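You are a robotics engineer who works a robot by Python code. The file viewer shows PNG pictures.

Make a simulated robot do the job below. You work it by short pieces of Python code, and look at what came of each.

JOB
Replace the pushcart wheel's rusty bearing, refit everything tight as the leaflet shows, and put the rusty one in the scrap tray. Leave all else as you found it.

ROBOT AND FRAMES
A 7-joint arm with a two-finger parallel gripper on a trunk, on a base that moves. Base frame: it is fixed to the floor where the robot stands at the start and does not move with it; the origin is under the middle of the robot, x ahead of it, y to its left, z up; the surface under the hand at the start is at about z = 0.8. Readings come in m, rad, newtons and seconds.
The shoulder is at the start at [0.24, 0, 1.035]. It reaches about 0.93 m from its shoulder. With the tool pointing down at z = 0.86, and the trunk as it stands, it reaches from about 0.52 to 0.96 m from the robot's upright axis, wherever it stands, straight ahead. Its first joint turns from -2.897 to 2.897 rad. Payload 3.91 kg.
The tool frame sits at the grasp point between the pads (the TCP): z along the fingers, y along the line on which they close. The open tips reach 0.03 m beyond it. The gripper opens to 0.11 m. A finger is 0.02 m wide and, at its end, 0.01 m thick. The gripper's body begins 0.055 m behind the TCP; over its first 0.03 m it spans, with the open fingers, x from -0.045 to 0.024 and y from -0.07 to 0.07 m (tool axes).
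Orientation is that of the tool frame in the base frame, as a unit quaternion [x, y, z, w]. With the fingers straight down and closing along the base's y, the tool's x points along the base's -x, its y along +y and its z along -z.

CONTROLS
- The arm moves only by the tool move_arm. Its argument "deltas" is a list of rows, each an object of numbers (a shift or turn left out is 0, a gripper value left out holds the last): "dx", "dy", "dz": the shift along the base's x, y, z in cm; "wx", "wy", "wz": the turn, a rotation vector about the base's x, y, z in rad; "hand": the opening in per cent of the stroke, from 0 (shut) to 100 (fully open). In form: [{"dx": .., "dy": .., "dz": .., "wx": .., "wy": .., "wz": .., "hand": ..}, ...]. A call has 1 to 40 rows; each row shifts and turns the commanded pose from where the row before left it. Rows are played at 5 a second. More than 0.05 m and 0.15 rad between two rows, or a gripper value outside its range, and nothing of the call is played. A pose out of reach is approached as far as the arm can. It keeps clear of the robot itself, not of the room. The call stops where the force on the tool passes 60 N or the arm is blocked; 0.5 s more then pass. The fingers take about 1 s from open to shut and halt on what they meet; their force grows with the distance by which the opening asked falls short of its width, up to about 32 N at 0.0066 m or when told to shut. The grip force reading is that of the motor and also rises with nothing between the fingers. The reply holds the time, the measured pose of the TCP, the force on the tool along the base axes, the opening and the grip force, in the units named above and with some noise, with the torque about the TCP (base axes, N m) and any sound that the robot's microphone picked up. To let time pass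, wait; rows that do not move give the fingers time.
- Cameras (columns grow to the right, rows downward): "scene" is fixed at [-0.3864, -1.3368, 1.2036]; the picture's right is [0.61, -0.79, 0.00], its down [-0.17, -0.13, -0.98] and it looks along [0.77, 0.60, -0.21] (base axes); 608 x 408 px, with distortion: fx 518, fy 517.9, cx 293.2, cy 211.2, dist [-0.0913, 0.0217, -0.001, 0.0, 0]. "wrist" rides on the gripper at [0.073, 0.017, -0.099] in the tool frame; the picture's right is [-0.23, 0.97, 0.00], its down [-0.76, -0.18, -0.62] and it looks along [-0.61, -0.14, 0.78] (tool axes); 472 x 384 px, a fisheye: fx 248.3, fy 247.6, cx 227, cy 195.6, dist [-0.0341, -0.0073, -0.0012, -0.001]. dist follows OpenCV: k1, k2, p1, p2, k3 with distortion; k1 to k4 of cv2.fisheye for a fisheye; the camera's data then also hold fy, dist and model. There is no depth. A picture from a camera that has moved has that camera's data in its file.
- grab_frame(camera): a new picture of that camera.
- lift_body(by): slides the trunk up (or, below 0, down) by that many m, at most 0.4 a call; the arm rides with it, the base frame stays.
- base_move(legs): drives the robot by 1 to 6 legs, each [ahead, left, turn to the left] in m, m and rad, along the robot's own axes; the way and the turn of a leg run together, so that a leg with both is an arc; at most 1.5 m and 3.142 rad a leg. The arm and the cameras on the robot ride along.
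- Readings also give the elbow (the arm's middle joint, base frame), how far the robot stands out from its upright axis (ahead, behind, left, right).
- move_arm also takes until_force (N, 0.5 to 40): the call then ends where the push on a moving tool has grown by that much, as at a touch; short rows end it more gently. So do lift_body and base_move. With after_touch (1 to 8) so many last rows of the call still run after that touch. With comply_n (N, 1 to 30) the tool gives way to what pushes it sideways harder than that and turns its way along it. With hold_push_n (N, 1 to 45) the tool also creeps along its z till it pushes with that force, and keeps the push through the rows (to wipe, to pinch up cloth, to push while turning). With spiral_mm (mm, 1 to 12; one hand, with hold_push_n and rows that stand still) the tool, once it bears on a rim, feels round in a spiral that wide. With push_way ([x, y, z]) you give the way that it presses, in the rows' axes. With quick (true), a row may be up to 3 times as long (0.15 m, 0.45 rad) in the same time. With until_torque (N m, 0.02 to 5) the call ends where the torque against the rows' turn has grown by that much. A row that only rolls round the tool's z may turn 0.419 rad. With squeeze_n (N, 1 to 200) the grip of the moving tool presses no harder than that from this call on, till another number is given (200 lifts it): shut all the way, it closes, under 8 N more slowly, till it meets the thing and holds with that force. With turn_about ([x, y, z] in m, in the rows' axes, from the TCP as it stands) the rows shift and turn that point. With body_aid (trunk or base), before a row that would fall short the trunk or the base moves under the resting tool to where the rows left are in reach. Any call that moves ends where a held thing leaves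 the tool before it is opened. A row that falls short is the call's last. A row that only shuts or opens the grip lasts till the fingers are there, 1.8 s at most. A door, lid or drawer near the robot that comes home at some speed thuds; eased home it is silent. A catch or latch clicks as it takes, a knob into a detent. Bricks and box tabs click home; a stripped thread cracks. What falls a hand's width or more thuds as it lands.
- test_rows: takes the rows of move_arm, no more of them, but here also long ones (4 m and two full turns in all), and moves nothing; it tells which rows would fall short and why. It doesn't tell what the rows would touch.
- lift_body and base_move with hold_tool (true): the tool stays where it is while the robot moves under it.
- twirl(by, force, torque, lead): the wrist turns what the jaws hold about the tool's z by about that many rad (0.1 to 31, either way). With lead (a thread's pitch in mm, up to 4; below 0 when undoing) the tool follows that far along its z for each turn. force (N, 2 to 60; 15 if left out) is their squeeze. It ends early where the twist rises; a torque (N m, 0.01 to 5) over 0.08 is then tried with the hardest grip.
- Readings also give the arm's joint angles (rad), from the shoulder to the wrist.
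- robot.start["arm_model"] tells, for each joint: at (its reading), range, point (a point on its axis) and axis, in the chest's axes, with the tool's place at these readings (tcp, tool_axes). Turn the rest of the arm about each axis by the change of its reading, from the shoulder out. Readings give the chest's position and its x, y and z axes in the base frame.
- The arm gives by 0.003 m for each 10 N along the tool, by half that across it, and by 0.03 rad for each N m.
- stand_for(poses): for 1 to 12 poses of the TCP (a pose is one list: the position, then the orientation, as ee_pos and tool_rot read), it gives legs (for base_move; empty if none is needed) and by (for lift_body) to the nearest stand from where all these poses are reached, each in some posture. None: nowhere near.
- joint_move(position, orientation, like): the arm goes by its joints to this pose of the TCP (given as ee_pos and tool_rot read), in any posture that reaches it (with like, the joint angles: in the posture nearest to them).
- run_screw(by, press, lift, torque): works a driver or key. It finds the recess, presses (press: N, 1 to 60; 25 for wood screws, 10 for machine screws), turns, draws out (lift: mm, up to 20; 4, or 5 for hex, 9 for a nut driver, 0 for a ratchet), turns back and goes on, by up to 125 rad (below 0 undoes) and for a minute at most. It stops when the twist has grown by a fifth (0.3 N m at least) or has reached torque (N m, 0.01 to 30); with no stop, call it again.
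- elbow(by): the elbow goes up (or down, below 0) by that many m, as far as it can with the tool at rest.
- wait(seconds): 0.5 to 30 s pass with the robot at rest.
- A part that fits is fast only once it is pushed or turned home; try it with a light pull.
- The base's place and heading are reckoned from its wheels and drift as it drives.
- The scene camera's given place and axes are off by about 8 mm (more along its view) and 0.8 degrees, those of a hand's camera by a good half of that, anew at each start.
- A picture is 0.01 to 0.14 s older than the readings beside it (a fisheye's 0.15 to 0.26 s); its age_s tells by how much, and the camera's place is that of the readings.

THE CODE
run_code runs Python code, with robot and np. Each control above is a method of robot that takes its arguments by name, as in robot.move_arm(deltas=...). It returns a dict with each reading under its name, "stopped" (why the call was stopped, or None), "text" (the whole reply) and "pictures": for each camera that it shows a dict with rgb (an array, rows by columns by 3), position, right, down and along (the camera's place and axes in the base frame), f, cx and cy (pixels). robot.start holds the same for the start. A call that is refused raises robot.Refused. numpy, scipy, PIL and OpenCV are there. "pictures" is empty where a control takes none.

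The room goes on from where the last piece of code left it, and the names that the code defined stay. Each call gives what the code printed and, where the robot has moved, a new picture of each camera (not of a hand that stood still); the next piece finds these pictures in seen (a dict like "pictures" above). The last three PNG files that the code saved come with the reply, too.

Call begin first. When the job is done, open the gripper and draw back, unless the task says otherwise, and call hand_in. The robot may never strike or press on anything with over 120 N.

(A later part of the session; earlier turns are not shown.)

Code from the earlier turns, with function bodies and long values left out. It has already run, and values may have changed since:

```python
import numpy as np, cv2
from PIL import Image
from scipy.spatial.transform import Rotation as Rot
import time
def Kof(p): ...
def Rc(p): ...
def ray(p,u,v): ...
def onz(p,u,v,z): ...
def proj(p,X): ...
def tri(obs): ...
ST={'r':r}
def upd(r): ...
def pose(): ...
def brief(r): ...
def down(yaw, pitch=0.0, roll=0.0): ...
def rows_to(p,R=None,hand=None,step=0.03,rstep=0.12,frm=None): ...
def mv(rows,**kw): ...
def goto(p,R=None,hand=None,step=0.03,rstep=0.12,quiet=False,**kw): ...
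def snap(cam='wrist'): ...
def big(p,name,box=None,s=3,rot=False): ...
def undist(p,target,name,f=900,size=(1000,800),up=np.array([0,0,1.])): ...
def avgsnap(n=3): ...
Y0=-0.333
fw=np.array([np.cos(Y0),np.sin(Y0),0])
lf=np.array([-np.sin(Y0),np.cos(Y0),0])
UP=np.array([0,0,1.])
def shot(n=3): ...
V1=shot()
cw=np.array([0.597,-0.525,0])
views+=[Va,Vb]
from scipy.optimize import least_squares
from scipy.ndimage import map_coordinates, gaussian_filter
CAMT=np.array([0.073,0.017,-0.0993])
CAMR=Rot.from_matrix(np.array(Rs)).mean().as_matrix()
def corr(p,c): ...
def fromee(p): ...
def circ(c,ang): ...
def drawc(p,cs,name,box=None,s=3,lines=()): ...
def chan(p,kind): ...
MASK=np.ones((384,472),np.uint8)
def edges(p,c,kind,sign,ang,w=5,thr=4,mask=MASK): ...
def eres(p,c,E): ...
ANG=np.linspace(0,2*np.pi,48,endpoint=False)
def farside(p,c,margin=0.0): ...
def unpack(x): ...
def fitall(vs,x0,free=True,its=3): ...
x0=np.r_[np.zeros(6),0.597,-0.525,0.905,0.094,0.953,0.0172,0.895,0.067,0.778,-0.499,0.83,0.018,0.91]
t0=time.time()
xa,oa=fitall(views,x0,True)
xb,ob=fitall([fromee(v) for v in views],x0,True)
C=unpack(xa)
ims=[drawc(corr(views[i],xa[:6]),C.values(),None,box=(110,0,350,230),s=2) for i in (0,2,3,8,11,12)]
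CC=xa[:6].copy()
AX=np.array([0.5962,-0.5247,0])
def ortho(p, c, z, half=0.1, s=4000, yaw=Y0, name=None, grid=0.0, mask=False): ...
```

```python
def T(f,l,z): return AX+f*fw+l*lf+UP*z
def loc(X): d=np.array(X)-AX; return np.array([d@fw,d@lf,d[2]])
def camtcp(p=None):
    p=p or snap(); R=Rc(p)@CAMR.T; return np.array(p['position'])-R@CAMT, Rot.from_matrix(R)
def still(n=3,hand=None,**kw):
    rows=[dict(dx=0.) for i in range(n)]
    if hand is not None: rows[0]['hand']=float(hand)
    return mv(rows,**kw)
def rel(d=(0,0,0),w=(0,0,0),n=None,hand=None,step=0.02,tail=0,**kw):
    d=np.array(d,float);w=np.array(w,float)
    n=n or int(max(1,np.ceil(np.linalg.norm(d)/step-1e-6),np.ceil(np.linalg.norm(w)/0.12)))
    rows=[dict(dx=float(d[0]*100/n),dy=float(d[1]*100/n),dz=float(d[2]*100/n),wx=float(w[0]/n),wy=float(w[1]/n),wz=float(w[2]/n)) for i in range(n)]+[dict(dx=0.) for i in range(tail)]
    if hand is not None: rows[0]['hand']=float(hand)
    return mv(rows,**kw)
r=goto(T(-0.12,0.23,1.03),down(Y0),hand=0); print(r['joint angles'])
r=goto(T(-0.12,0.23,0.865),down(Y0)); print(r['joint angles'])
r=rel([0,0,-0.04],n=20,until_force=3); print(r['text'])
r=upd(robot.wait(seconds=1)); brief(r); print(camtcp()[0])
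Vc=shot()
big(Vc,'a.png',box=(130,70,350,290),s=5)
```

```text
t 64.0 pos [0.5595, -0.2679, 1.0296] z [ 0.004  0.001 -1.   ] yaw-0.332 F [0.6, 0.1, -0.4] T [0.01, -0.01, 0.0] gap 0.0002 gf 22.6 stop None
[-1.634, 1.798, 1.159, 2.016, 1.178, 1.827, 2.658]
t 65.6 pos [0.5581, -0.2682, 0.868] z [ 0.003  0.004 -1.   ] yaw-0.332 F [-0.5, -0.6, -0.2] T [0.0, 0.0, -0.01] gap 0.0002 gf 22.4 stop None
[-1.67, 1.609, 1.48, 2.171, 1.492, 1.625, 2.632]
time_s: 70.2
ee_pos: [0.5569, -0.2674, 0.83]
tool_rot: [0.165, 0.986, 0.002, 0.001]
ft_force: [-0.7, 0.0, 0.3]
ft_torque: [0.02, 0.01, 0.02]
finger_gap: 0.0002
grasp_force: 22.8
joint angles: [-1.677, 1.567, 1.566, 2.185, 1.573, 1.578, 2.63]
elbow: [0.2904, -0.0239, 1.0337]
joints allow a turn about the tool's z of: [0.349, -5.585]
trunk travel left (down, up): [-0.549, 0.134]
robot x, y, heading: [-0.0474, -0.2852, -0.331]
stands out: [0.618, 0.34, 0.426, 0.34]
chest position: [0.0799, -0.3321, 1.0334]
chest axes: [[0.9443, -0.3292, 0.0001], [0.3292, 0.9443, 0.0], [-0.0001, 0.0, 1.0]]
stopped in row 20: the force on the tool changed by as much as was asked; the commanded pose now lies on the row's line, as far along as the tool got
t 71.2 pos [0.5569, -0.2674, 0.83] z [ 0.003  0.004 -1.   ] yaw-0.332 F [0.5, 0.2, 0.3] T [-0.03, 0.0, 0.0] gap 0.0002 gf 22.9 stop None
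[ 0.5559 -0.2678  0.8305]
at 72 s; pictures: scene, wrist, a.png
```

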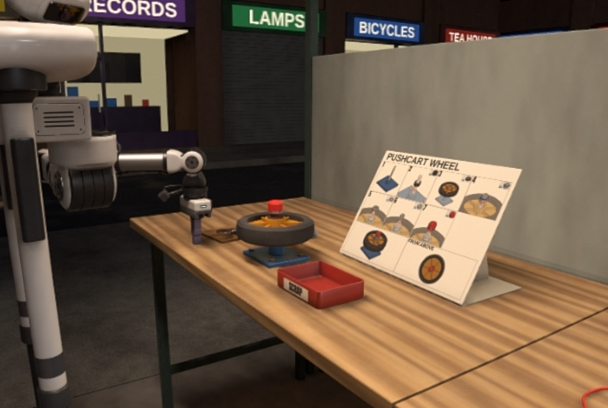

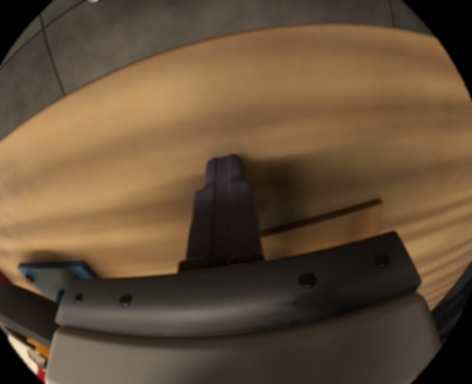

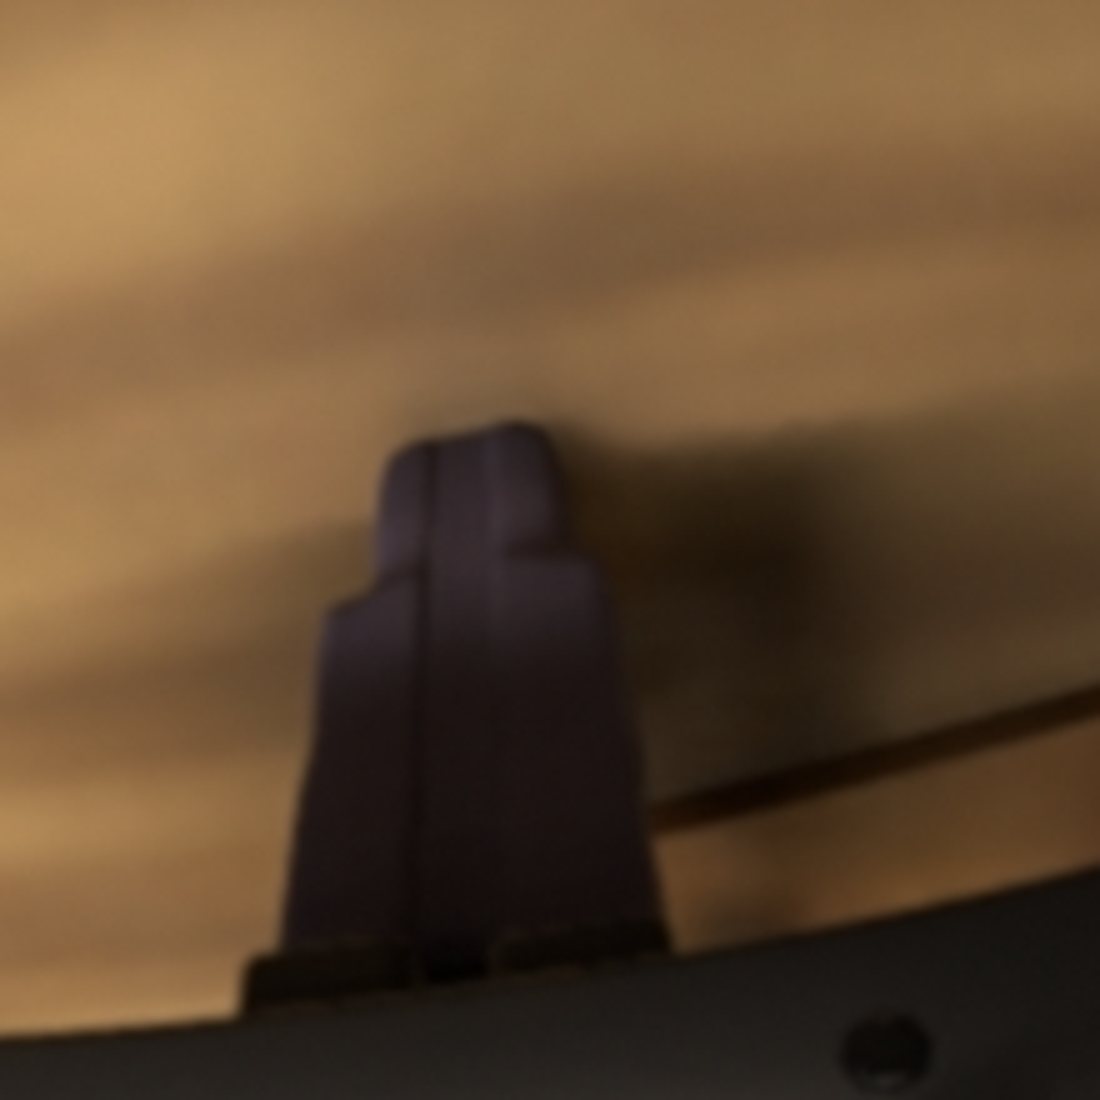

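```python
def st(label='',t=1.0):
    r=upd(robot.wait(seconds=t)); p,R=camtcp(); M=R.as_matrix()
    F=np.array(r['ft_force']);Tq=np.array(r['ft_torque'])
    print(label,'ee',np.round(loc(r['ee_pos'])*1000,1),'cam',np.round(loc(p)*1000,1),'tilt',np.round(np.array([M[:,2]@fw,M[:,2]@lf])*1000,1),'yaw %.3f'%(np.arctan2(-M[0,1],M[1,1])-Y0),'Fflz',np.round([F@fw,F@lf,F[2]],1),'T',np.round([Tq@fw,Tq@lf,Tq[2]],2),'gap %.1f'%(r['finger_gap']*1000),'gf',r['grasp_force'])
    return r
for i in range(4):
    rel([0,0,-0.0005]); st(i)
for i in range(4):
    rel([0,0,0.001]); st(i)
# fingertip model in the picture
def toolpts(p,pts):
    t,R=camtcp(p); return t+R.apply(np.array(pts,float))
def fingerlines(p,gap):
    L=[]
    for s in(1,-1):
        y=s*gap/2
        L.append(toolpts(p,[[0.01,y,-0.02],[0.01,y,0.03],[-0.01,y,0.03],[-0.01,y,-0.02]]))
        L.append(toolpts(p,[[0.01,y,0.03],[0.01,y+s*0.01,0.03]]))
    return L
a=drawc(corr(Vc,CC),[],None,box=(170,130,290,250),s=6,lines=fingerlines(Vc,0))
b=drawc(corr(V1,CC),[],None,box=(90,130,210,250),s=6,lines=fingerlines(V1,0.11))
c=drawc(corr(V1,CC),[],None,box=(280,110,400,230),s=6,lines=fingerlines(V1,0.11))
Image.fromarray(np.hstack([b,a,c])).save('a.png')
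```

```text
0 ee [-121.2  230.3  830. ] cam [-122.1  229.7  830.4] tilt [0.3 2.8] yaw 0.001 Fflz [-0.8 -0.2  3.5] T [-0.04  0.01 -0.04] gap 0.2 gf 22.6
1 ee [-121.2  230.4  830. ] cam [-122.1  229.7  830.4] tilt [-0.4  0.1] yaw 0.002 Fflz [2.3 2.  5.1] T [ 0.04 -0.01  0.01] gap 0.2 gf 23.0
2 ee [-121.2  230.4  830. ] cam [-122.1  229.7  830.4] tilt [-0.4  0.1] yaw 0.002 Fflz [1.3 1.9 4.4] T [0.1  0.   0.02] gap 0.2 gf 22.3
3 ee [-121.2  230.4  830. ] cam [-121.3  230.2  829.7] tilt [ 0.8 -2.2] yaw 0.002 Fflz [ 0.6 -0.1  7.6] T [0.02 0.01 0.  ] gap 0.2 gf 22.4
0 ee [-121.2  230.5  830. ] cam [-121.2  230.3  829.7] tilt [ 0.6 -2.6] yaw 0.002 Fflz [-0.1 -0.3  4.4] T [0.01 0.   0.04] gap 0.2 gf 22.8
1 ee [-121.2  230.5  830. ] cam [-121.2  230.2  829.8] tilt [-0.1 -3.1] yaw 0.002 Fflz [-0.9 -0.4  2.5] T [ 0.   -0.04 -0.02] gap 0.2 gf 22.6
2 ee [-121.4  229.3  830.2] cam [-121.1  227.5  829.5] tilt [-2.1 -5.2] yaw -0.001 Fflz [-0.7 -0.4 -0.4] T [-0.    0.03  0.01] gap 0.2 gf 23.1
3 ee [-121.4  229.6  832.4] cam [-122.5  229.1  831.3] tilt [-1.9 -4.6] yaw 0.002 Fflz [1.  0.5 1.1] T [ 0.01 -0.02  0.03] gap 0.2 gf 22.5
at 83 s; pictures: scene, wrist
```

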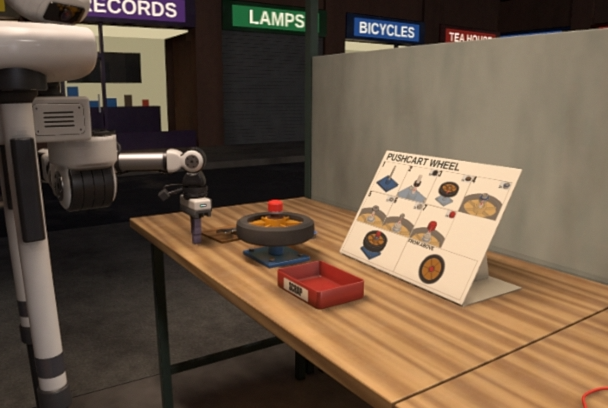

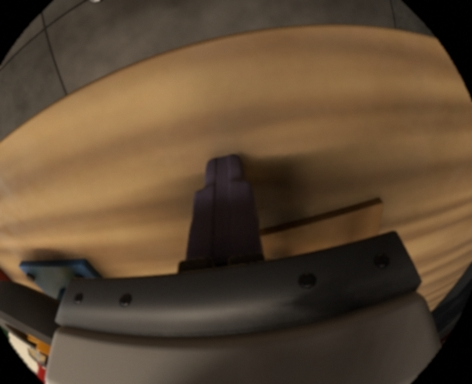

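View /workdir/runs/start0/a.png

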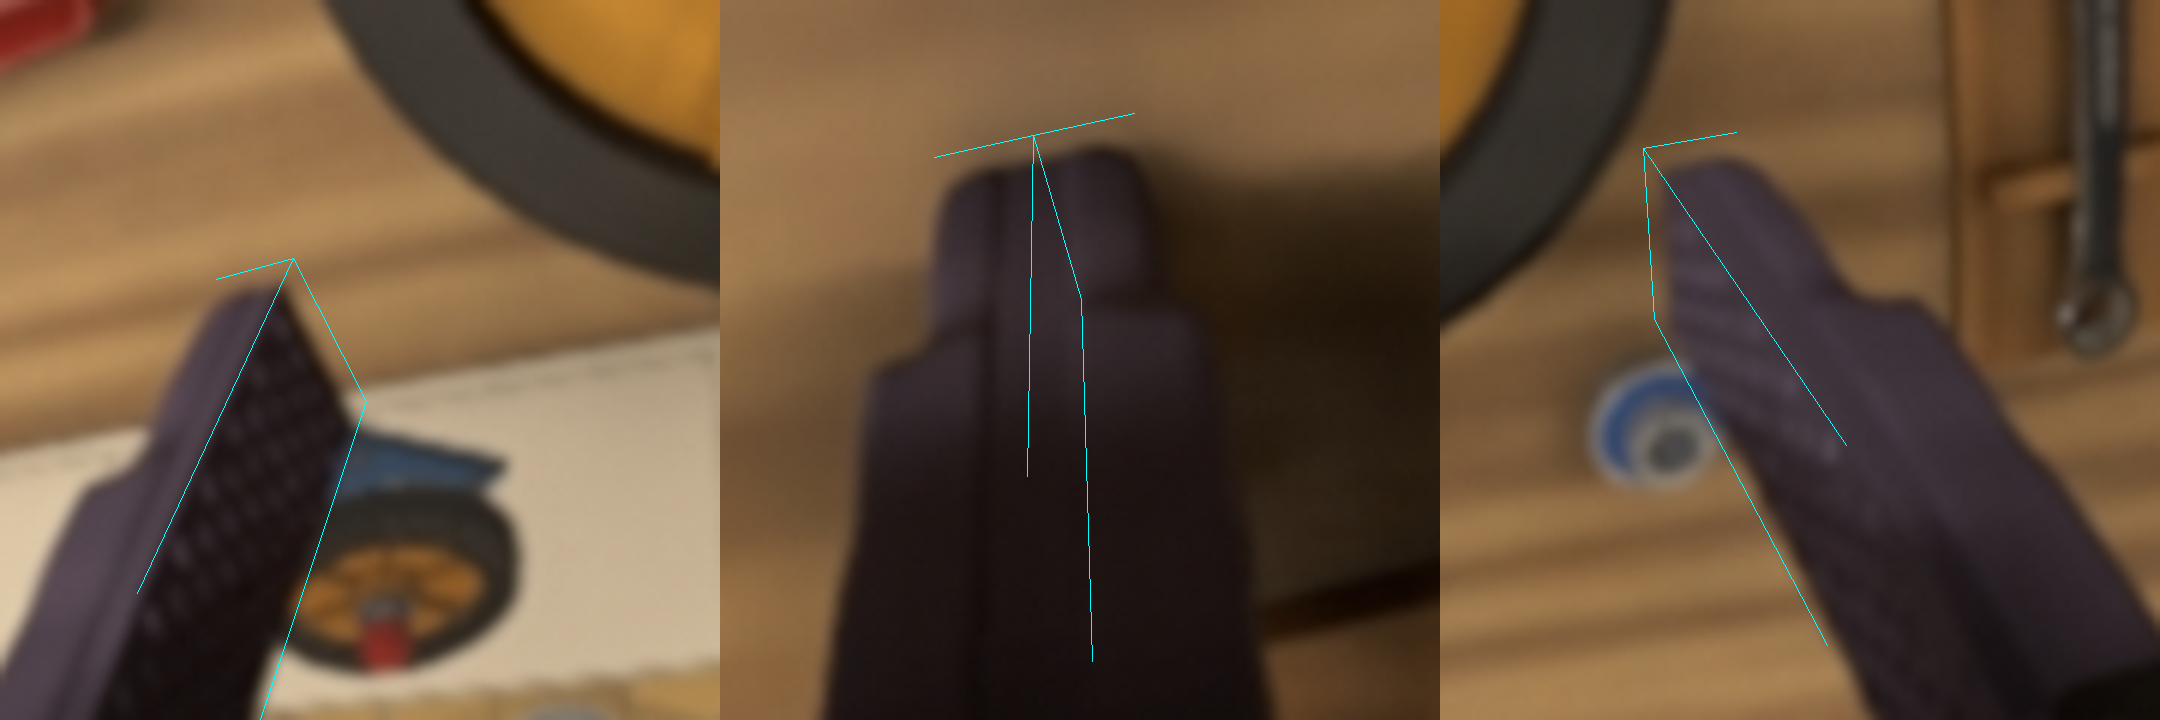

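```python
FOBS=[([0.01,-0.055,0.03],(136.2,177.3)),([-0.01,-0.055,0.03],(147.8,201.2)),([0.01,0.055,0.03],(317,137.5)),([-0.01,0.055,0.03],(318.2,165.3)),([0.01,0,0.03],(222.5,156.2))]
PT=dict(V1);PT['position']=CAMT;PT['right'],PT['down'],PT['along']=CAMR[:,0],CAMR[:,1],CAMR[:,2]
def fres(c): return (proj(corr(PT,c),[a for a,b in FOBS])-np.array([b for a,b in FOBS])).ravel()
print(fres(np.zeros(6)))
s=least_squares(lambda c:np.r_[fres(c)/0.7,c/np.array([.004]*3+[.008]*3)],np.zeros(6));print(s.x,fres(s.x))
def circ(c,ang):
    X=np.stack([c[0]+c[3]*np.cos(ang),c[1]+c[3]*np.sin(ang),np.full(len(ang),c[2])],1)
    if len(c)>4: X[:,2]+=c[3]*(np.cos(ang)*c[4]+np.sin(ang)*c[5])
    return X
NP=25
def unpack(x):
    ax,ay=x[6:8];wx,wy=ax+x[19],ay+x[20];t=list(x[21:23])
    return {'tyre':[wx,wy,x[8],x[9]]+t,'cap':[ax,ay,x[10],x[11]],'web':[wx,wy,x[12],x[13]]+t,'nb':list(x[14:18]),'inner':[wx,wy,x[18],x[13]]+t}
def fitall(vs,x0,sg=np.array([.0005]*3+[.0015]*3),its=3):
    nv=len(vs); x=np.r_[x0[:NP],np.zeros(nv*6)]
    for it in range(its):
        C=unpack(x);obs=[]
        for i,v in enumerate(vs):
            p=corr(v,x[:6]+x[NP+6*i:NP+6+6*i]);w=6 if it==0 else 3
            obs.append((i,'tyre',edges(p,C['tyre'],'R',1,farside(p,C['tyre'],-0.01),w)))
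            obs.append((i,'cap',edges(p,C['cap'],'red',-1,farside(p,C['cap'],-0.02),w)))
            f=farside(p,C['web'],-0.04); obs.append((i,'web',edges(p,C['web'],'R',-1,f,w)))
            nr=np.setdiff1d(ANG,farside(p,C['inner'],0.004)); 
            if len(nr): obs.append((i,'inner',edges(p,C['inner'],'R',-1,nr,w)))
            o=np.array(p['position'])[:2]-np.array(C['nb'][:2]);o/=np.linalg.norm(o)
            A_=ANG[::2];A_=A_[o[0]*np.cos(A_)+o[1]*np.sin(A_)>-0.5]
            if i!=12: obs.append((i,'nb',edges(p,C['nb'],'B',-1,A_,4 if it==0 else 2.5)))
        obs=[o for o in obs if len(o[2])>3]
        def f(x):
            C=unpack(x);ps=[corr(v,x[:6]+x[NP+6*i:NP+6+6*i]) for i,v in enumerate(vs)]
            res=[eres(ps[i],C[k],E)/0.7 for i,k,E in obs]
            res=np.concatenate(res);res=np.sign(res)*np.sqrt(2*(np.sqrt(1+res**2)-1))
            return np.r_[res,(x[NP:].reshape(-1,6)/sg).ravel(),x[:6]/np.array([.004]*3+[.008]*3),fres(x[:6])/0.5,x[19:21]/0.002,x[21:23]/0.02,x[23:25]]
        s=least_squares(f,x,x_scale=1e-3,max_nfev=25);x=s.x
    C=unpack(x);ps=[corr(v,x[:6]+x[NP+6*i:NP+6+6*i]) for i,v in enumerate(vs)]
    allr=np.concatenate([eres(ps[i],C[k],E) for i,k,E in obs])
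    print('med',np.median(abs(allr)),len(allr),'cost',s.cost,'fing',fres(x[:6]));print(x[:6]);[print(k,np.array(v)) for k,v in C.items()]
    return x,obs
x0=np.r_[xb[:19],np.zeros(6)];x0[14:18]=[0.806,-0.481,0.819,0.021]
ve=[fromee(v) for v in views]
xb,ob=fitall(ve,x0); print(np.round(xb[NP:].reshape(-1,6)*1000,1))
xa,oa=fitall(views,x0); print(np.round(xa[NP:].reshape(-1,6)*1000,1))
```

```text
[  2.8904 -12.6667   3.1155 -12.2596  -2.1676  -9.1123  -1.8749  -8.1622   0.4969 -11.3709]
[-0.0003 -0.0066  0.0043  0.0044  0.003   0.0153] [-0.3548 -0.5294  0.8933 -0.1858 -0.0865 -0.2214  0.1534  1.1515 -0.5009 -0.3347]
med 0.14461050932966033 1352 cost 181.20386786271155 fing [ 0.0733 -0.7168  1.2256 -0.4249 -0.5605 -0.1349 -0.2332  1.1793 -0.5736 -0.356 ]
[ 0.0002 -0.0061  0.0036  0.0073 -0.      0.014 ]
tyre [ 0.5962 -0.5239  0.8938  0.097  -0.005   0.0008]
cap [ 0.5964 -0.5241  0.9445  0.0174]
web [ 0.5962 -0.5239  0.8848  0.0714 -0.005   0.0008]
nb [ 0.8064 -0.4814  0.8135  0.0216]
inner [ 0.5962 -0.5239  0.8978  0.0714 -0.005   0.0008]
[[-0.8 -0.2 -0.   0.4 -1.3 -0.6]
 [-0.6  0.2 -0.7 -0.  -0.5 -1. ]
 [ 0.   0.1  0.7 -1.9  0.3  0.2]
 [ 0.3  0.5 -0.1 -1.5  0.5 -0.2]
 [ 0.2  0.1 -0.2  0.7  0.7  0.3]
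 [ 0.1  0.6 -0.1 -0.8  0.1  0. ]
 [ 1.2  0.3  0.6 -1.3  1.2  0.8]
 [ 0.1  0.   0.8 -0.1  1.6  1.3]
 [-0.2 -0.2  0.2  0.3 -0.2  0. ]
 [-0.4  0.1 -0.4  0.3 -1.4 -0.7]
 [ 0.6  0.1 -0.5  1.3 -0.  -0.5]
 [ 0.2 -0.7 -0.  -0.5  0.2 -0. ]
 [-0.4 -0.2 -1.2  2.3 -0.8 -0.3]]
med 0.14902181092674863 1350 cost 182.53770446132629 fing [ 0.0107 -0.7043  1.1996 -0.4182 -0.4427 -0.2278 -0.1158  1.1043 -0.5684 -0.3964]
[ 0.0002 -0.0062  0.0038  0.006  -0.0003  0.0144]
tyre [ 0.5959 -0.5248  0.8947  0.0966 -0.0041  0.0003]
cap [ 0.596  -0.525   0.9452  0.0173]
web [ 0.5959 -0.5248  0.8857  0.0712 -0.0041  0.0003]
nb [ 0.8051 -0.4826  0.8151  0.0215]
inner [ 0.5959 -0.5248  0.8987  0.0712 -0.0041  0.0003]
[[ 0.7  0.8  0.5 -1.5  1.4  0.4]
 [-0.8 -0.2 -0.3  0.4 -1.1 -0.4]
 [-0.4 -0.1  0.3 -1.8 -0.5  0.1]
 [-0.1  0.1  0.  -0.3  0.4 -0.4]
 [ 0.3  0.3  0.4 -0.2  1.2  0.7]
 [-0.2  0.4  0.5 -0.7 -0.3  0.5]
 [ 0.4  0.1  0.2  0.1 -0.4 -1.1]
 [ 0.1  0.9 -0.4 -0.6  0.7  1.4]
 [-0.1  0.2 -0.1  0.2 -0.4 -0. ]
 [ 0.1 -0.2 -0.3  0.5 -0.6 -0.6]
 [ 0.4  0.2 -0.2  1.1 -0.5 -0.7]
 [ 0.2  0.1 -1.  -1.8  0.8  0.3]
 [-0.4 -1.6 -0.3  3.3 -0.8 -0.8]]
at 83 s; pictures: none, as the robot has not moved
```

```python
CC=(xa[:6]+xb[:6])/2
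AX=np.array([0.5962,-0.5245,0])
def both(p):
    e=fromee(p);q=dict(p)
    q['position']=(e['position']+np.array(p['position']))/2
    R=Rot.from_matrix(np.array([Rc(e),Rc(p)])).mean().as_matrix()
    q['right'],q['down'],q['along']=R[:,0],R[:,1],R[:,2]
    return corr(q,CC)
def sideview(p,c,z0,z1,half=0.03,s=12000,name=None,grid=0.005):
    # vertical plane through c, facing the camera
    o=np.array(c[:2])-np.array(p['position'][:2]);o/=np.linalg.norm(o);rt=np.array([o[1],-o[0],0])
    u,v=np.meshgrid(np.arange(int(2*half*s))/s-half,z1-np.arange(int((z1-z0)*s))/s)
    X=np.array([c[0],c[1],0])+u[...,None]*rt+v[...,None]*UP
    m=proj(p,X.reshape(-1,3)).reshape(u.shape+(2,)).astype(np.float32)
    im=cv2.remap(p['rgb'],m[...,0],m[...,1],cv2.INTER_CUBIC)
    im=(255*(im/255.)**0.7).astype(np.uint8)
    if grid:
        for z in np.arange(np.ceil(z0/grid),z1/grid)*grid:
            y=int(round((z1-z)*s))
            if y<im.shape[0]: im[y,::5]=(0,255,0); cv2.putText(im,'%d'%round(z*1000),(2,y-2),0,0.5,(255,255,255))
        for k in np.arange(-int(half/grid),int(half/grid)+1):
            x=int(round((k*grid+half)*s))
            if x<im.shape[1]: im[::5 if k else 2,x]=(0,255,0)
    if name: Image.fromarray(im).save(name)
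    return im
pb=corr(views[12],xa[:6]+xa[NP+72:NP+78])
a=sideview(pb,[0.596,-0.525],0.88,0.96)
def c3(z,r): return [0.596,-0.525,z,r]
p2=dict(pb);p2['rgb']=(255*(pb['rgb']/255.)**0.6).astype(np.uint8)
drawc(p2,[c3(0.9455,0.0165),c3(0.921,0.018),c3(0.918,0.017),c3(0.906,0.0215),c3(0.904,0.026)],'b.png',box=(150,20,280,150),s=8)
Image.fromarray(a).save('a.png')
```

```text
at 83 s; pictures: b.png, a.png
```

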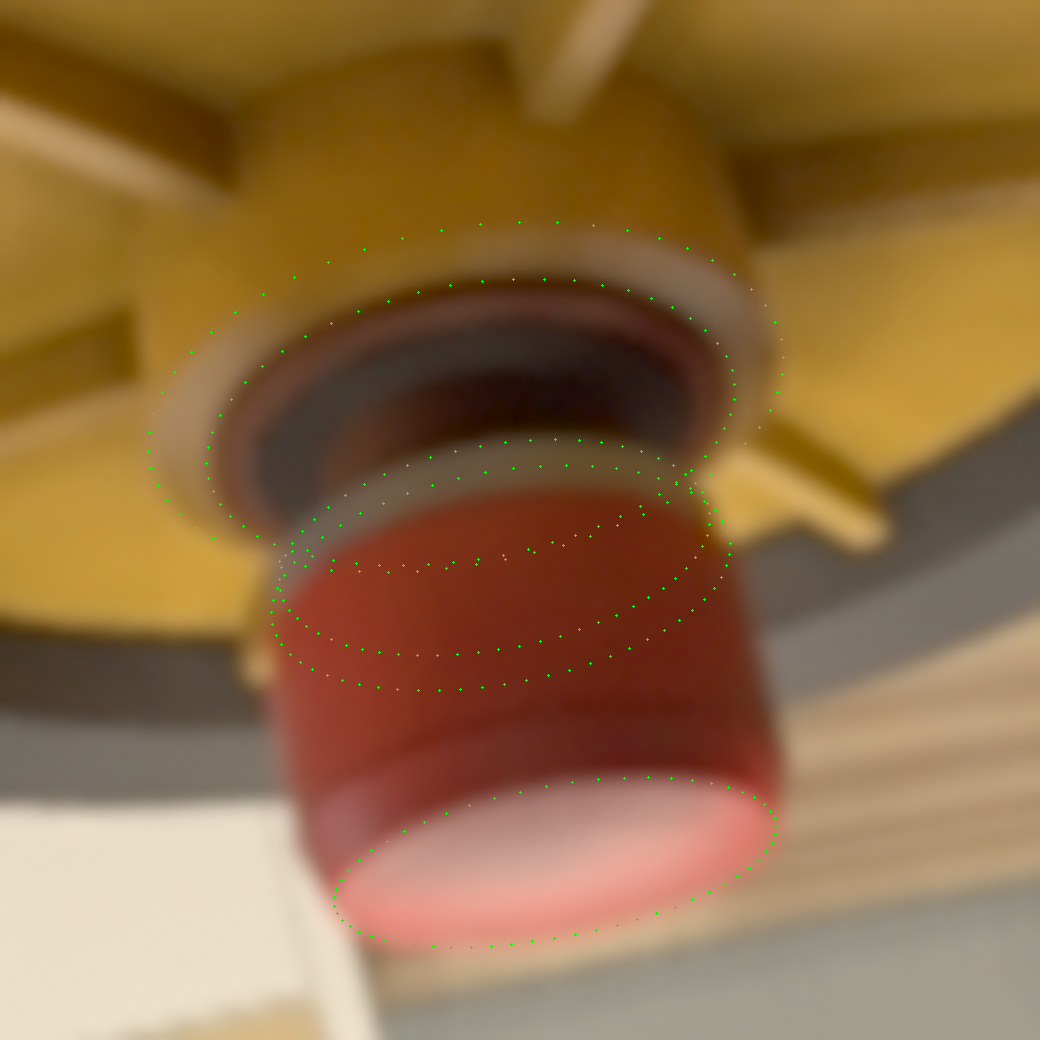

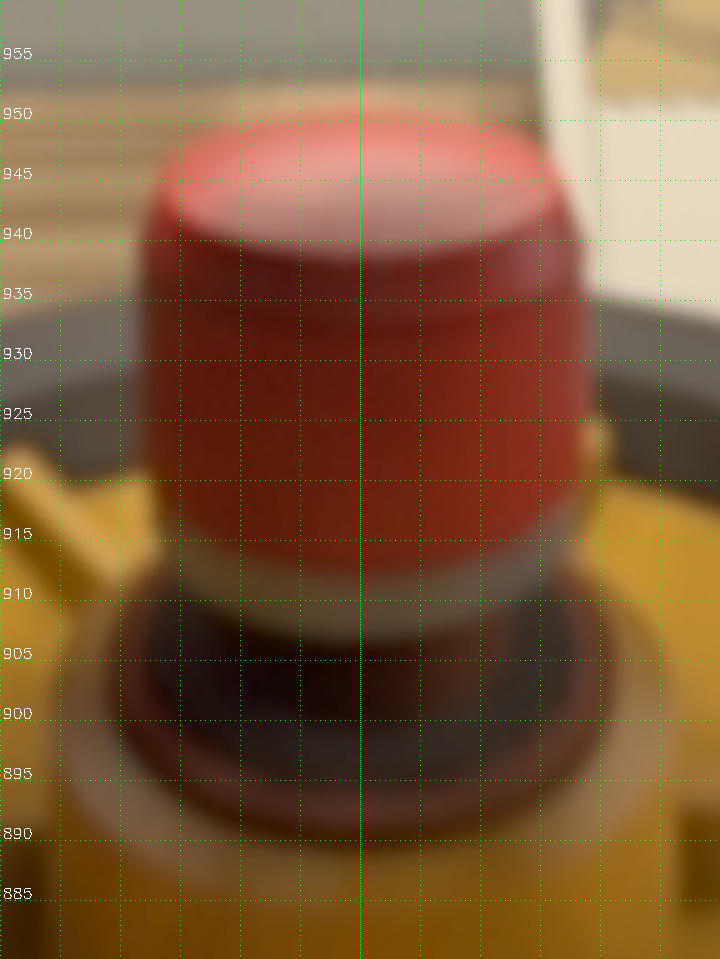

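```python
def meas():
    r=ST['r'];p,R=camtcp()
    return (p+np.array(r['ee_pos']))/2, Rot.from_quat([R.as_quat(),Rot.from_quat(r['tool_rot']).as_quat()]).mean()
def fine(p,R,tol=0.0006,rtol=0.004,n=3,say=True):
    for i in range(n):
        upd(robot.wait(seconds=0.5)); pm,Rm=meas()
        d=np.array(p)-pm;w=(R*Rm.inv()).as_rotvec()
        if np.linalg.norm(d)<tol and np.linalg.norm(w)<rtol: break
        k=0.8 if np.linalg.norm(d)<0.002 else 1
        rel(d*k,w*0.8,tail=1)
    if say: st('fine',0.5)
def H(gap): return float(np.clip(gap/0.11*100,0,100))
rel([0,0,0.03])
goto(T(-0.12,0.23,1.0),down(Y0),hand=H(0.056))
goto(T(0,0,1.0),down(Y0))
fine(T(0,0,0.985),down(Y0))
p=shot()
q=both(p)
drawc(q,[[AX[0],AX[1],0.9455,0.0165]],'a.png',box=(130,70,330,260),s=5,lines=fingerlines(fromee(p),ST['r']['finger_gap']))
```

```text
t 85.0 pos [0.559, -0.2694, 1.0027] z [ 0.001 -0.004 -1.   ] yaw-0.330 F [-0.3, 0.0, -0.3] T [-0.03, -0.02, 0.04] gap 0.0559 gf 0.0 stop None
t 87.2 pos [0.5933, -0.5222, 0.9989] z [-0.002  0.002 -1.   ] yaw-0.340 F [-0.4, 0.2, 0.2] T [-0.01, -0.02, 0.02] gap 0.0559 gf 0.1 stop None
fine ee [  1.1  -0.1 984.9] cam [ -0.3  -0.4 984.8] tilt [-0.4 -0.3] yaw 0.002 Fflz [ 0.5 -0.6  0. ] T [-0.02  0.02 -0.01] gap 55.9 gf 0.1
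at 90 s; pictures: scene, wrist, a.png
```

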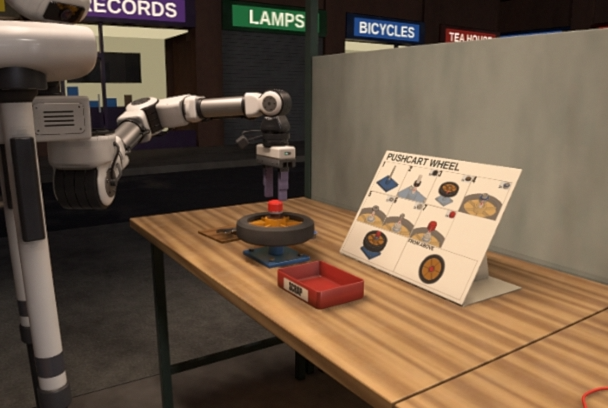

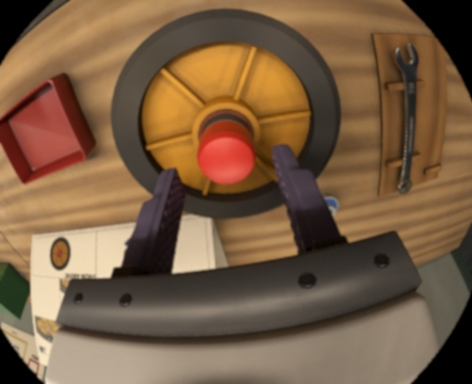

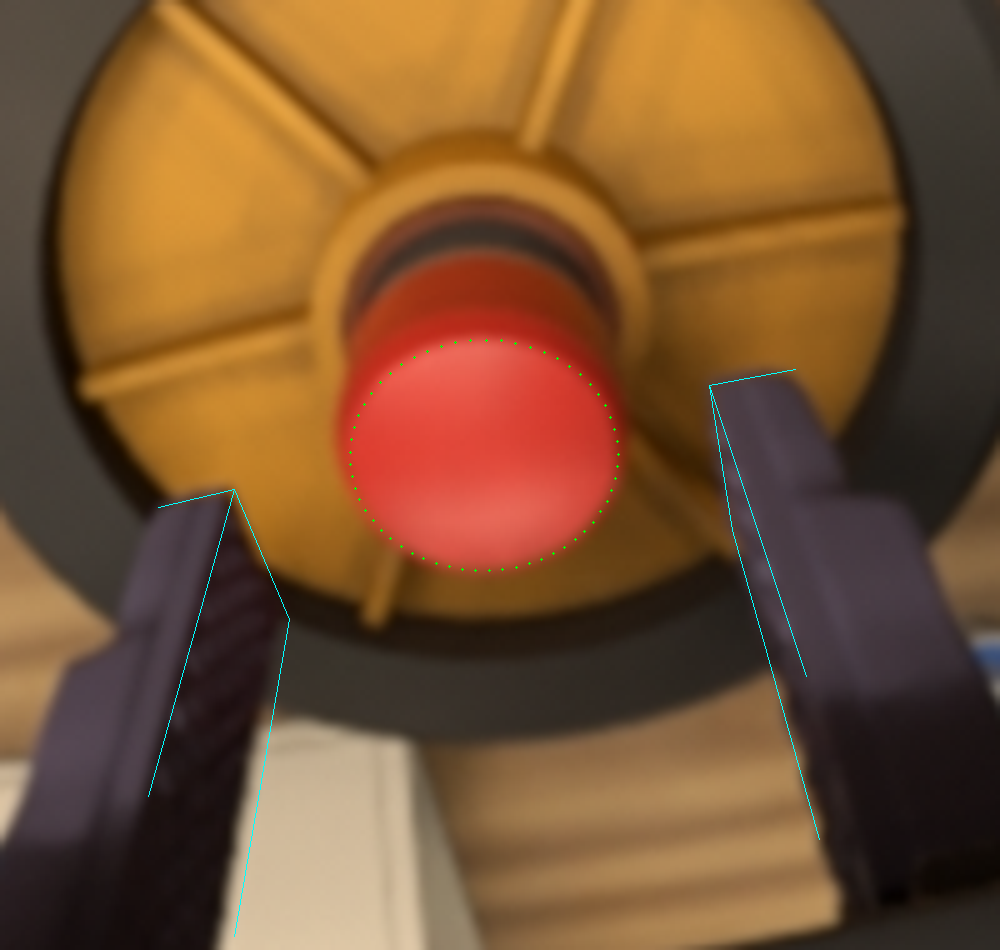

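```python
r=rel([0,0,-0.028],n=7,until_force=5);brief(r)
fine(T(0,0,0.957),down(Y0))
r=still(6,hand=0,squeeze_n=25); st('grip')
CAPGRIP=shot()
for i in range(4):
    r=rel([0,0,0.002],n=2); st(i,0.5)
    if r['ft_force'][2]<-18: break
    if 'sound' in r or 'click' in r['text']: print(r['text'])
```

```text
t 91.6 pos [0.5975, -0.5255, 0.9561] z [-0.004  0.003 -1.   ] yaw-0.332 F [1.1, 0.8, 0.5] T [0.0, -0.01, -0.02] gap 0.0559 gf 0.0 stop None
fine ee [ -0.6   1.5 956.2] cam [ -1.   -0.1 955.6] tilt [5.5 0.3] yaw -0.004 Fflz [0.4 0.4 0.1] T [-0.03 -0.01 -0.01] gap 55.9 gf 0.1
grip ee [ -0.3   0.4 956.3] cam [ -1.   -0.7 955.5] tilt [ 5.6 -0.8] yaw -0.004 Fflz [-0.1 -0.1  0.7] T [-0.02  0.02  0.03] gap 37.1 gf 23.7
0 ee [ -0.2   0.6 956.3] cam [ -1.   -0.6 955.5] tilt [ 4.4 -1.3] yaw -0.004 Fflz [-1.6 -2.5 -4.2] T [-0.02 -0.05  0.03] gap 37.1 gf 24.5
1 ee [  1.2   0.5 961.2] cam [  1.6  -1.1 961.3] tilt [5.4 0.2] yaw -0.003 Fflz [-0.1 -0.1  1.1] T [-0.02  0.03 -0.01] gap 37.1 gf 24.1
2 ee [  0.6   1.8 964.1] cam [  0.7   1.4 963.9] tilt [6.1 0.9] yaw -0.005 Fflz [ 0.4 -0.6 -0.4] T [ 0.01 -0.02  0.03] gap 37.1 gf 24.2
3 ee [  1.4   1.4 965.1] cam [  0.9  -0.8 964.9] tilt [6.  0.7] yaw -0.004 Fflz [-0.5  0.3  0. ] T [ 0.03  0.   -0.01] gap 37.1 gf 24.2
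at 104 s; pictures: scene, wrist
```

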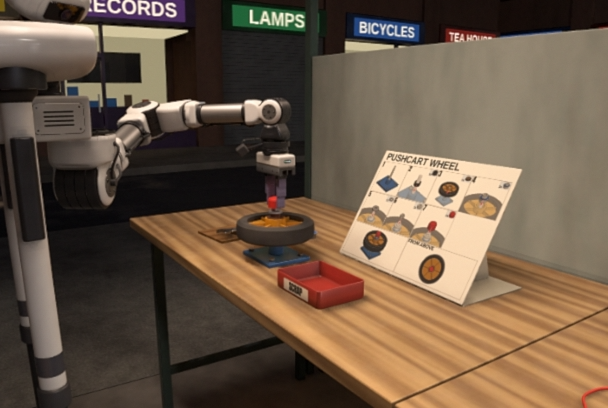

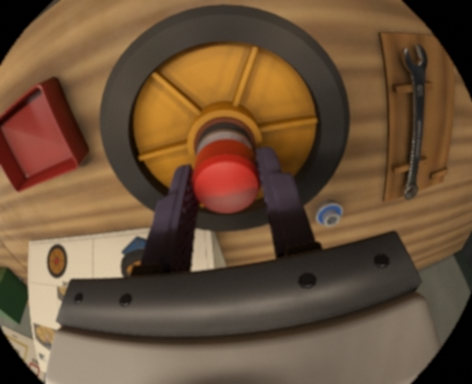

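```python
r=rel([0,0,0.04],n=8,until_force=6);brief(r)
p=shot(); CAPHELD=p; big(p,'a.png',box=(150,50,310,230),s=5)
goto(T(-0.12,0.30,1.0),down(Y0))
r=goto(T(-0.12,0.30,0.85),down(Y0)); print(r['joint angles'])
fine(T(-0.12,0.30,0.842),down(Y0))
r=rel([0,0,-0.015],n=10,until_force=2.5);print(r['stopped']); st('down')
```

```text
t 105.6 pos [0.5972, -0.5231, 1.0056] z [ 0.006 -0.003 -1.   ] yaw-0.338 F [0.6, 0.1, -0.1] T [0.02, 0.02, 0.0] gap 0.0371 gf 24.4 stop None
t 108.9 pos [0.5801, -0.2021, 0.9989] z [ 0.     0.002 -1.   ] yaw-0.338 F [-0.4, -0.4, 0.3] T [-0.03, -0.02, 0.02] gap 0.0371 gf 24.3 stop None
t 110.4 pos [0.5817, -0.2035, 0.8502] z [-0.002  0.002 -1.   ] yaw-0.329 F [0.8, 0.0, 0.0] T [-0.01, 0.0, -0.03] gap 0.0371 gf 24.3 stop None
[-1.728, 1.574, 1.51, 2.032, 1.541, 1.625, 2.831]
fine ee [-118.9  301.5  841.7] cam [-118.2  299.1  841.8] tilt [-1.3  2.1] yaw -0.005 Fflz [ 0.2 -0.6 -0.3] T [ 0.02 -0.03  0.  ] gap 37.1 gf 24.2
stopped in row 9: the force on the tool changed by as much as was asked; the commanded pose now lies on the row's line, as far along as the tool got
down ee [-119.8  300.1  832. ] cam [-120.   299.   832.2] tilt [-1.5  1.5] yaw -0.003 Fflz [-0.2  1.1  0.3] T [ 0.02 -0.02 -0.02] gap 37.1 gf 24.0
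at 117 s; pictures: scene, wrist, a.png
```

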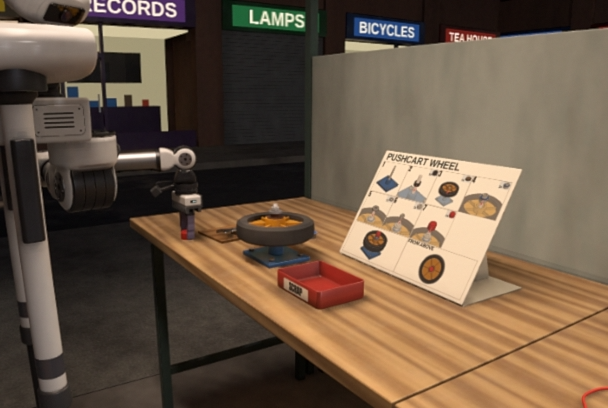

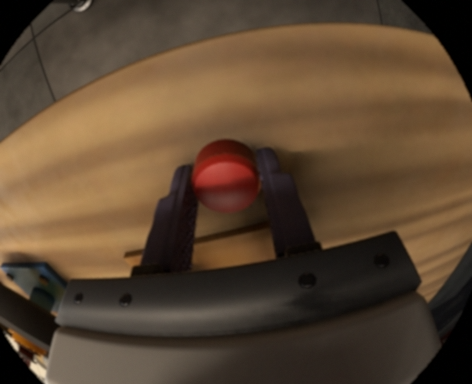

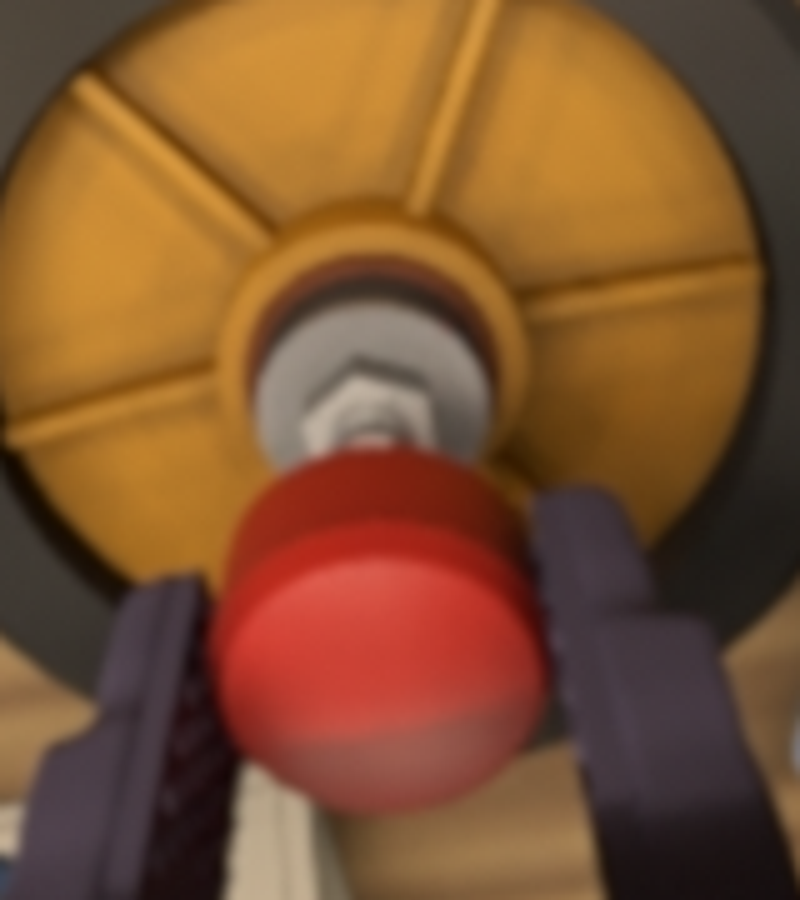

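```python
CAPPOS=meas()[0]
still(5,hand=H(0.06)); rel([0,0,0.02],n=3); CAPREST=shot()
goto(T(-0.12,0.30,1.0),down(Y0),hand=100)
goto(T(0,0,1.0),down(Y0))
goto(T(0,0,0.965),down(Y0))
N1=shot(6); 
ortho(both(N1),AX,0.935,0.03,15000,name='a.png',grid=0.005)
goto(T(-0.02,0,0.985),down(Y0,0.85))
N2=shot(6); sideview(both(N2),AX,0.89,0.955,s=14000,name='b.png')
goto(T(0,0,0.985),down(Y0,0))
```

```text
t 121.8 pos [0.5807, -0.2037, 1.0011] z [-0.004  0.001 -1.   ] yaw-0.332 F [0.8, 0.9, 0.5] T [0.03, -0.01, 0.0] gap 0.1097 gf 0.0 stop None
t 124.4 pos [0.5983, -0.5226, 0.997] z [ 0.006  0.001 -1.   ] yaw-0.342 F [-0.1, -1.1, -0.8] T [0.04, 0.02, -0.01] gap 0.1097 gf 0.1 stop None
t 125.2 pos [0.5946, -0.5262, 0.9654] z [-0.003 -0.006 -1.   ] yaw-0.332 F [0.5, -0.5, -0.6] T [-0.01, -0.02, -0.01] gap 0.1097 gf 0.0 stop None
t 127.6 pos [0.5769, -0.5182, 0.9861] z [ 0.709 -0.247 -0.661] yaw-0.331 F [-0.5, -0.3, -0.4] T [0.0, 0.01, -0.03] gap 0.1097 gf 0.0 stop None
t 130.1 pos [0.5965, -0.5237, 0.9852] z [ 0.005  0.005 -1.   ] yaw-0.336 F [0.4, -0.4, 0.6] T [-0.03, 0.01, -0.01] gap 0.1097 gf 0.0 stop None
at 130 s; pictures: scene, wrist, a.png, b.png
```

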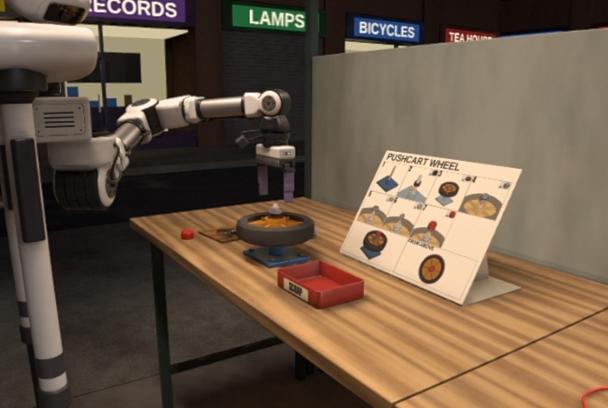

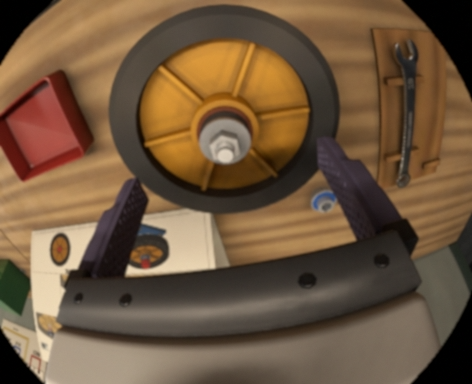

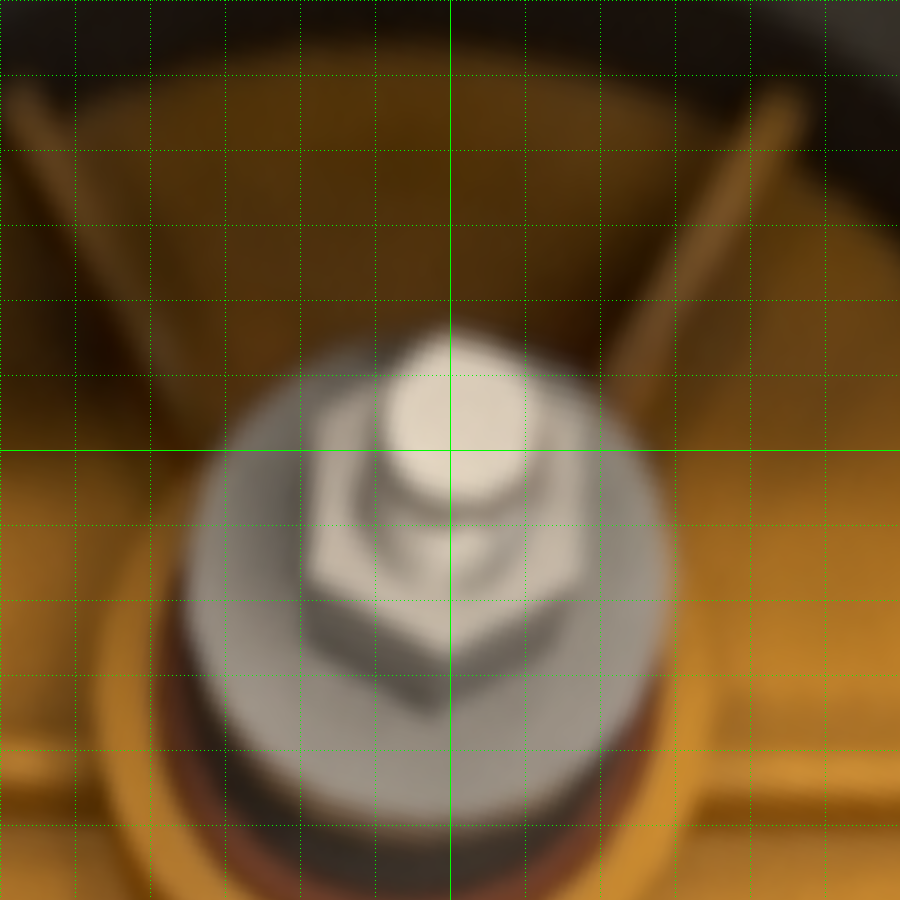

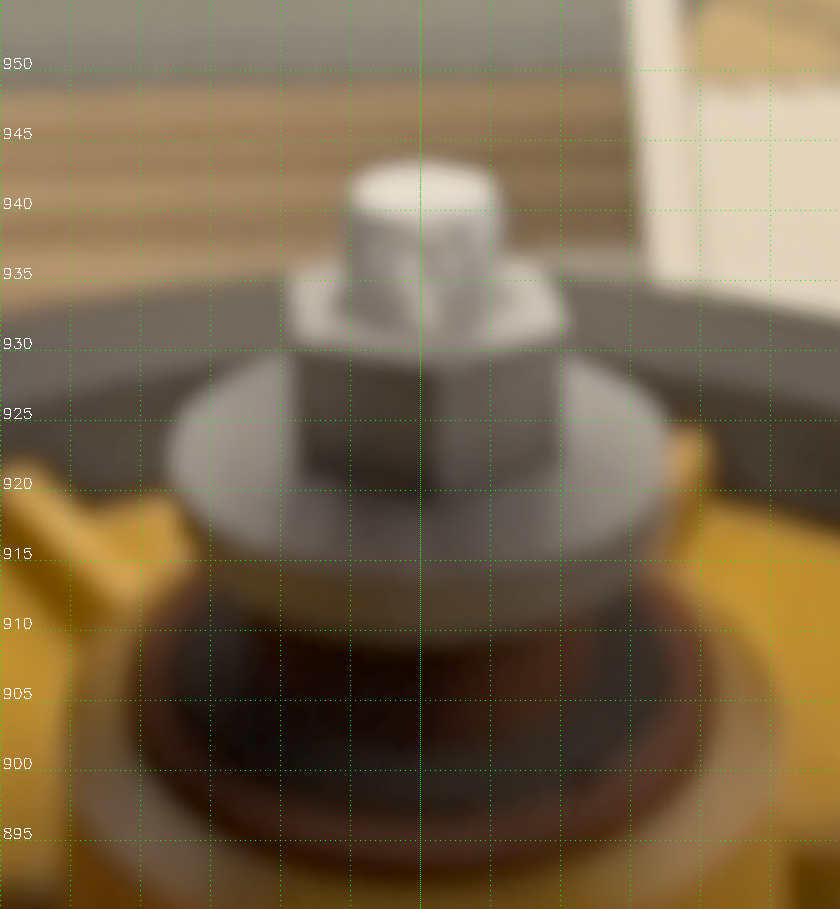

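```python
goto(T(0,0,0.975),down(Y0-0.03),hand=H(0.034))
fine(T(0,0,0.956),down(Y0-0.03))
r=still(6,hand=0,squeeze_n=200); st('grip')
NG=shot(); big(NG,'a.png',box=(150,90,310,250),s=5)
for i in range(3):
    r=rel(w=[0,0,0.02],n=1); st(i)
```

```text
t 131.2 pos [0.5974, -0.5242, 0.975] z [-0.004 -0.001 -1.   ] yaw-0.360 F [0.2, -0.2, -0.3] T [0.03, 0.01, 0.04] gap 0.0788 gf 0.1 stop None
fine ee [ -0.9   0.2 956.3] cam [ -1.2   0.7 957.2] tilt [-0.1  3.8] yaw -0.028 Fflz [-0.6 -0.1 -0.4] T [-0.02 -0.01 -0.01] gap 34.0 gf 0.1
grip ee [ -0.9   0.  956.3] cam [ -1.5  -1.  956.2] tilt [0.1 3.2] yaw -0.037 Fflz [-0.7 -0.5 -0.3] T [-0.05 -0.03  0.04] gap 18.1 gf 31.4
0 ee [ -0.9  -0.  956.3] cam [ -1.4  -0.1 955.7] tilt [0.3 0.4] yaw -0.021 Fflz [-0.6  0.6  0.3] T [-0.03  0.03 -0.11] gap 18.1 gf 31.7
1 ee [ -0.9  -0.  956.3] cam [ -0.6  -0.9 956.3] tilt [-0.4  2.7] yaw -0.004 Fflz [-1.   1.1  0.7] T [ 0.01  0.03 -0.23] gap 18.0 gf 32.6
2 ee [ -0.9  -0.  956.3] cam [ -1.   -1.2 956.7] tilt [0.4 1.6] yaw 0.012 Fflz [-0.4  0.3 -0.6] T [ 0.02 -0.   -0.3 ] gap 18.1 gf 31.6
at 143 s; pictures: scene, wrist, a.png
```

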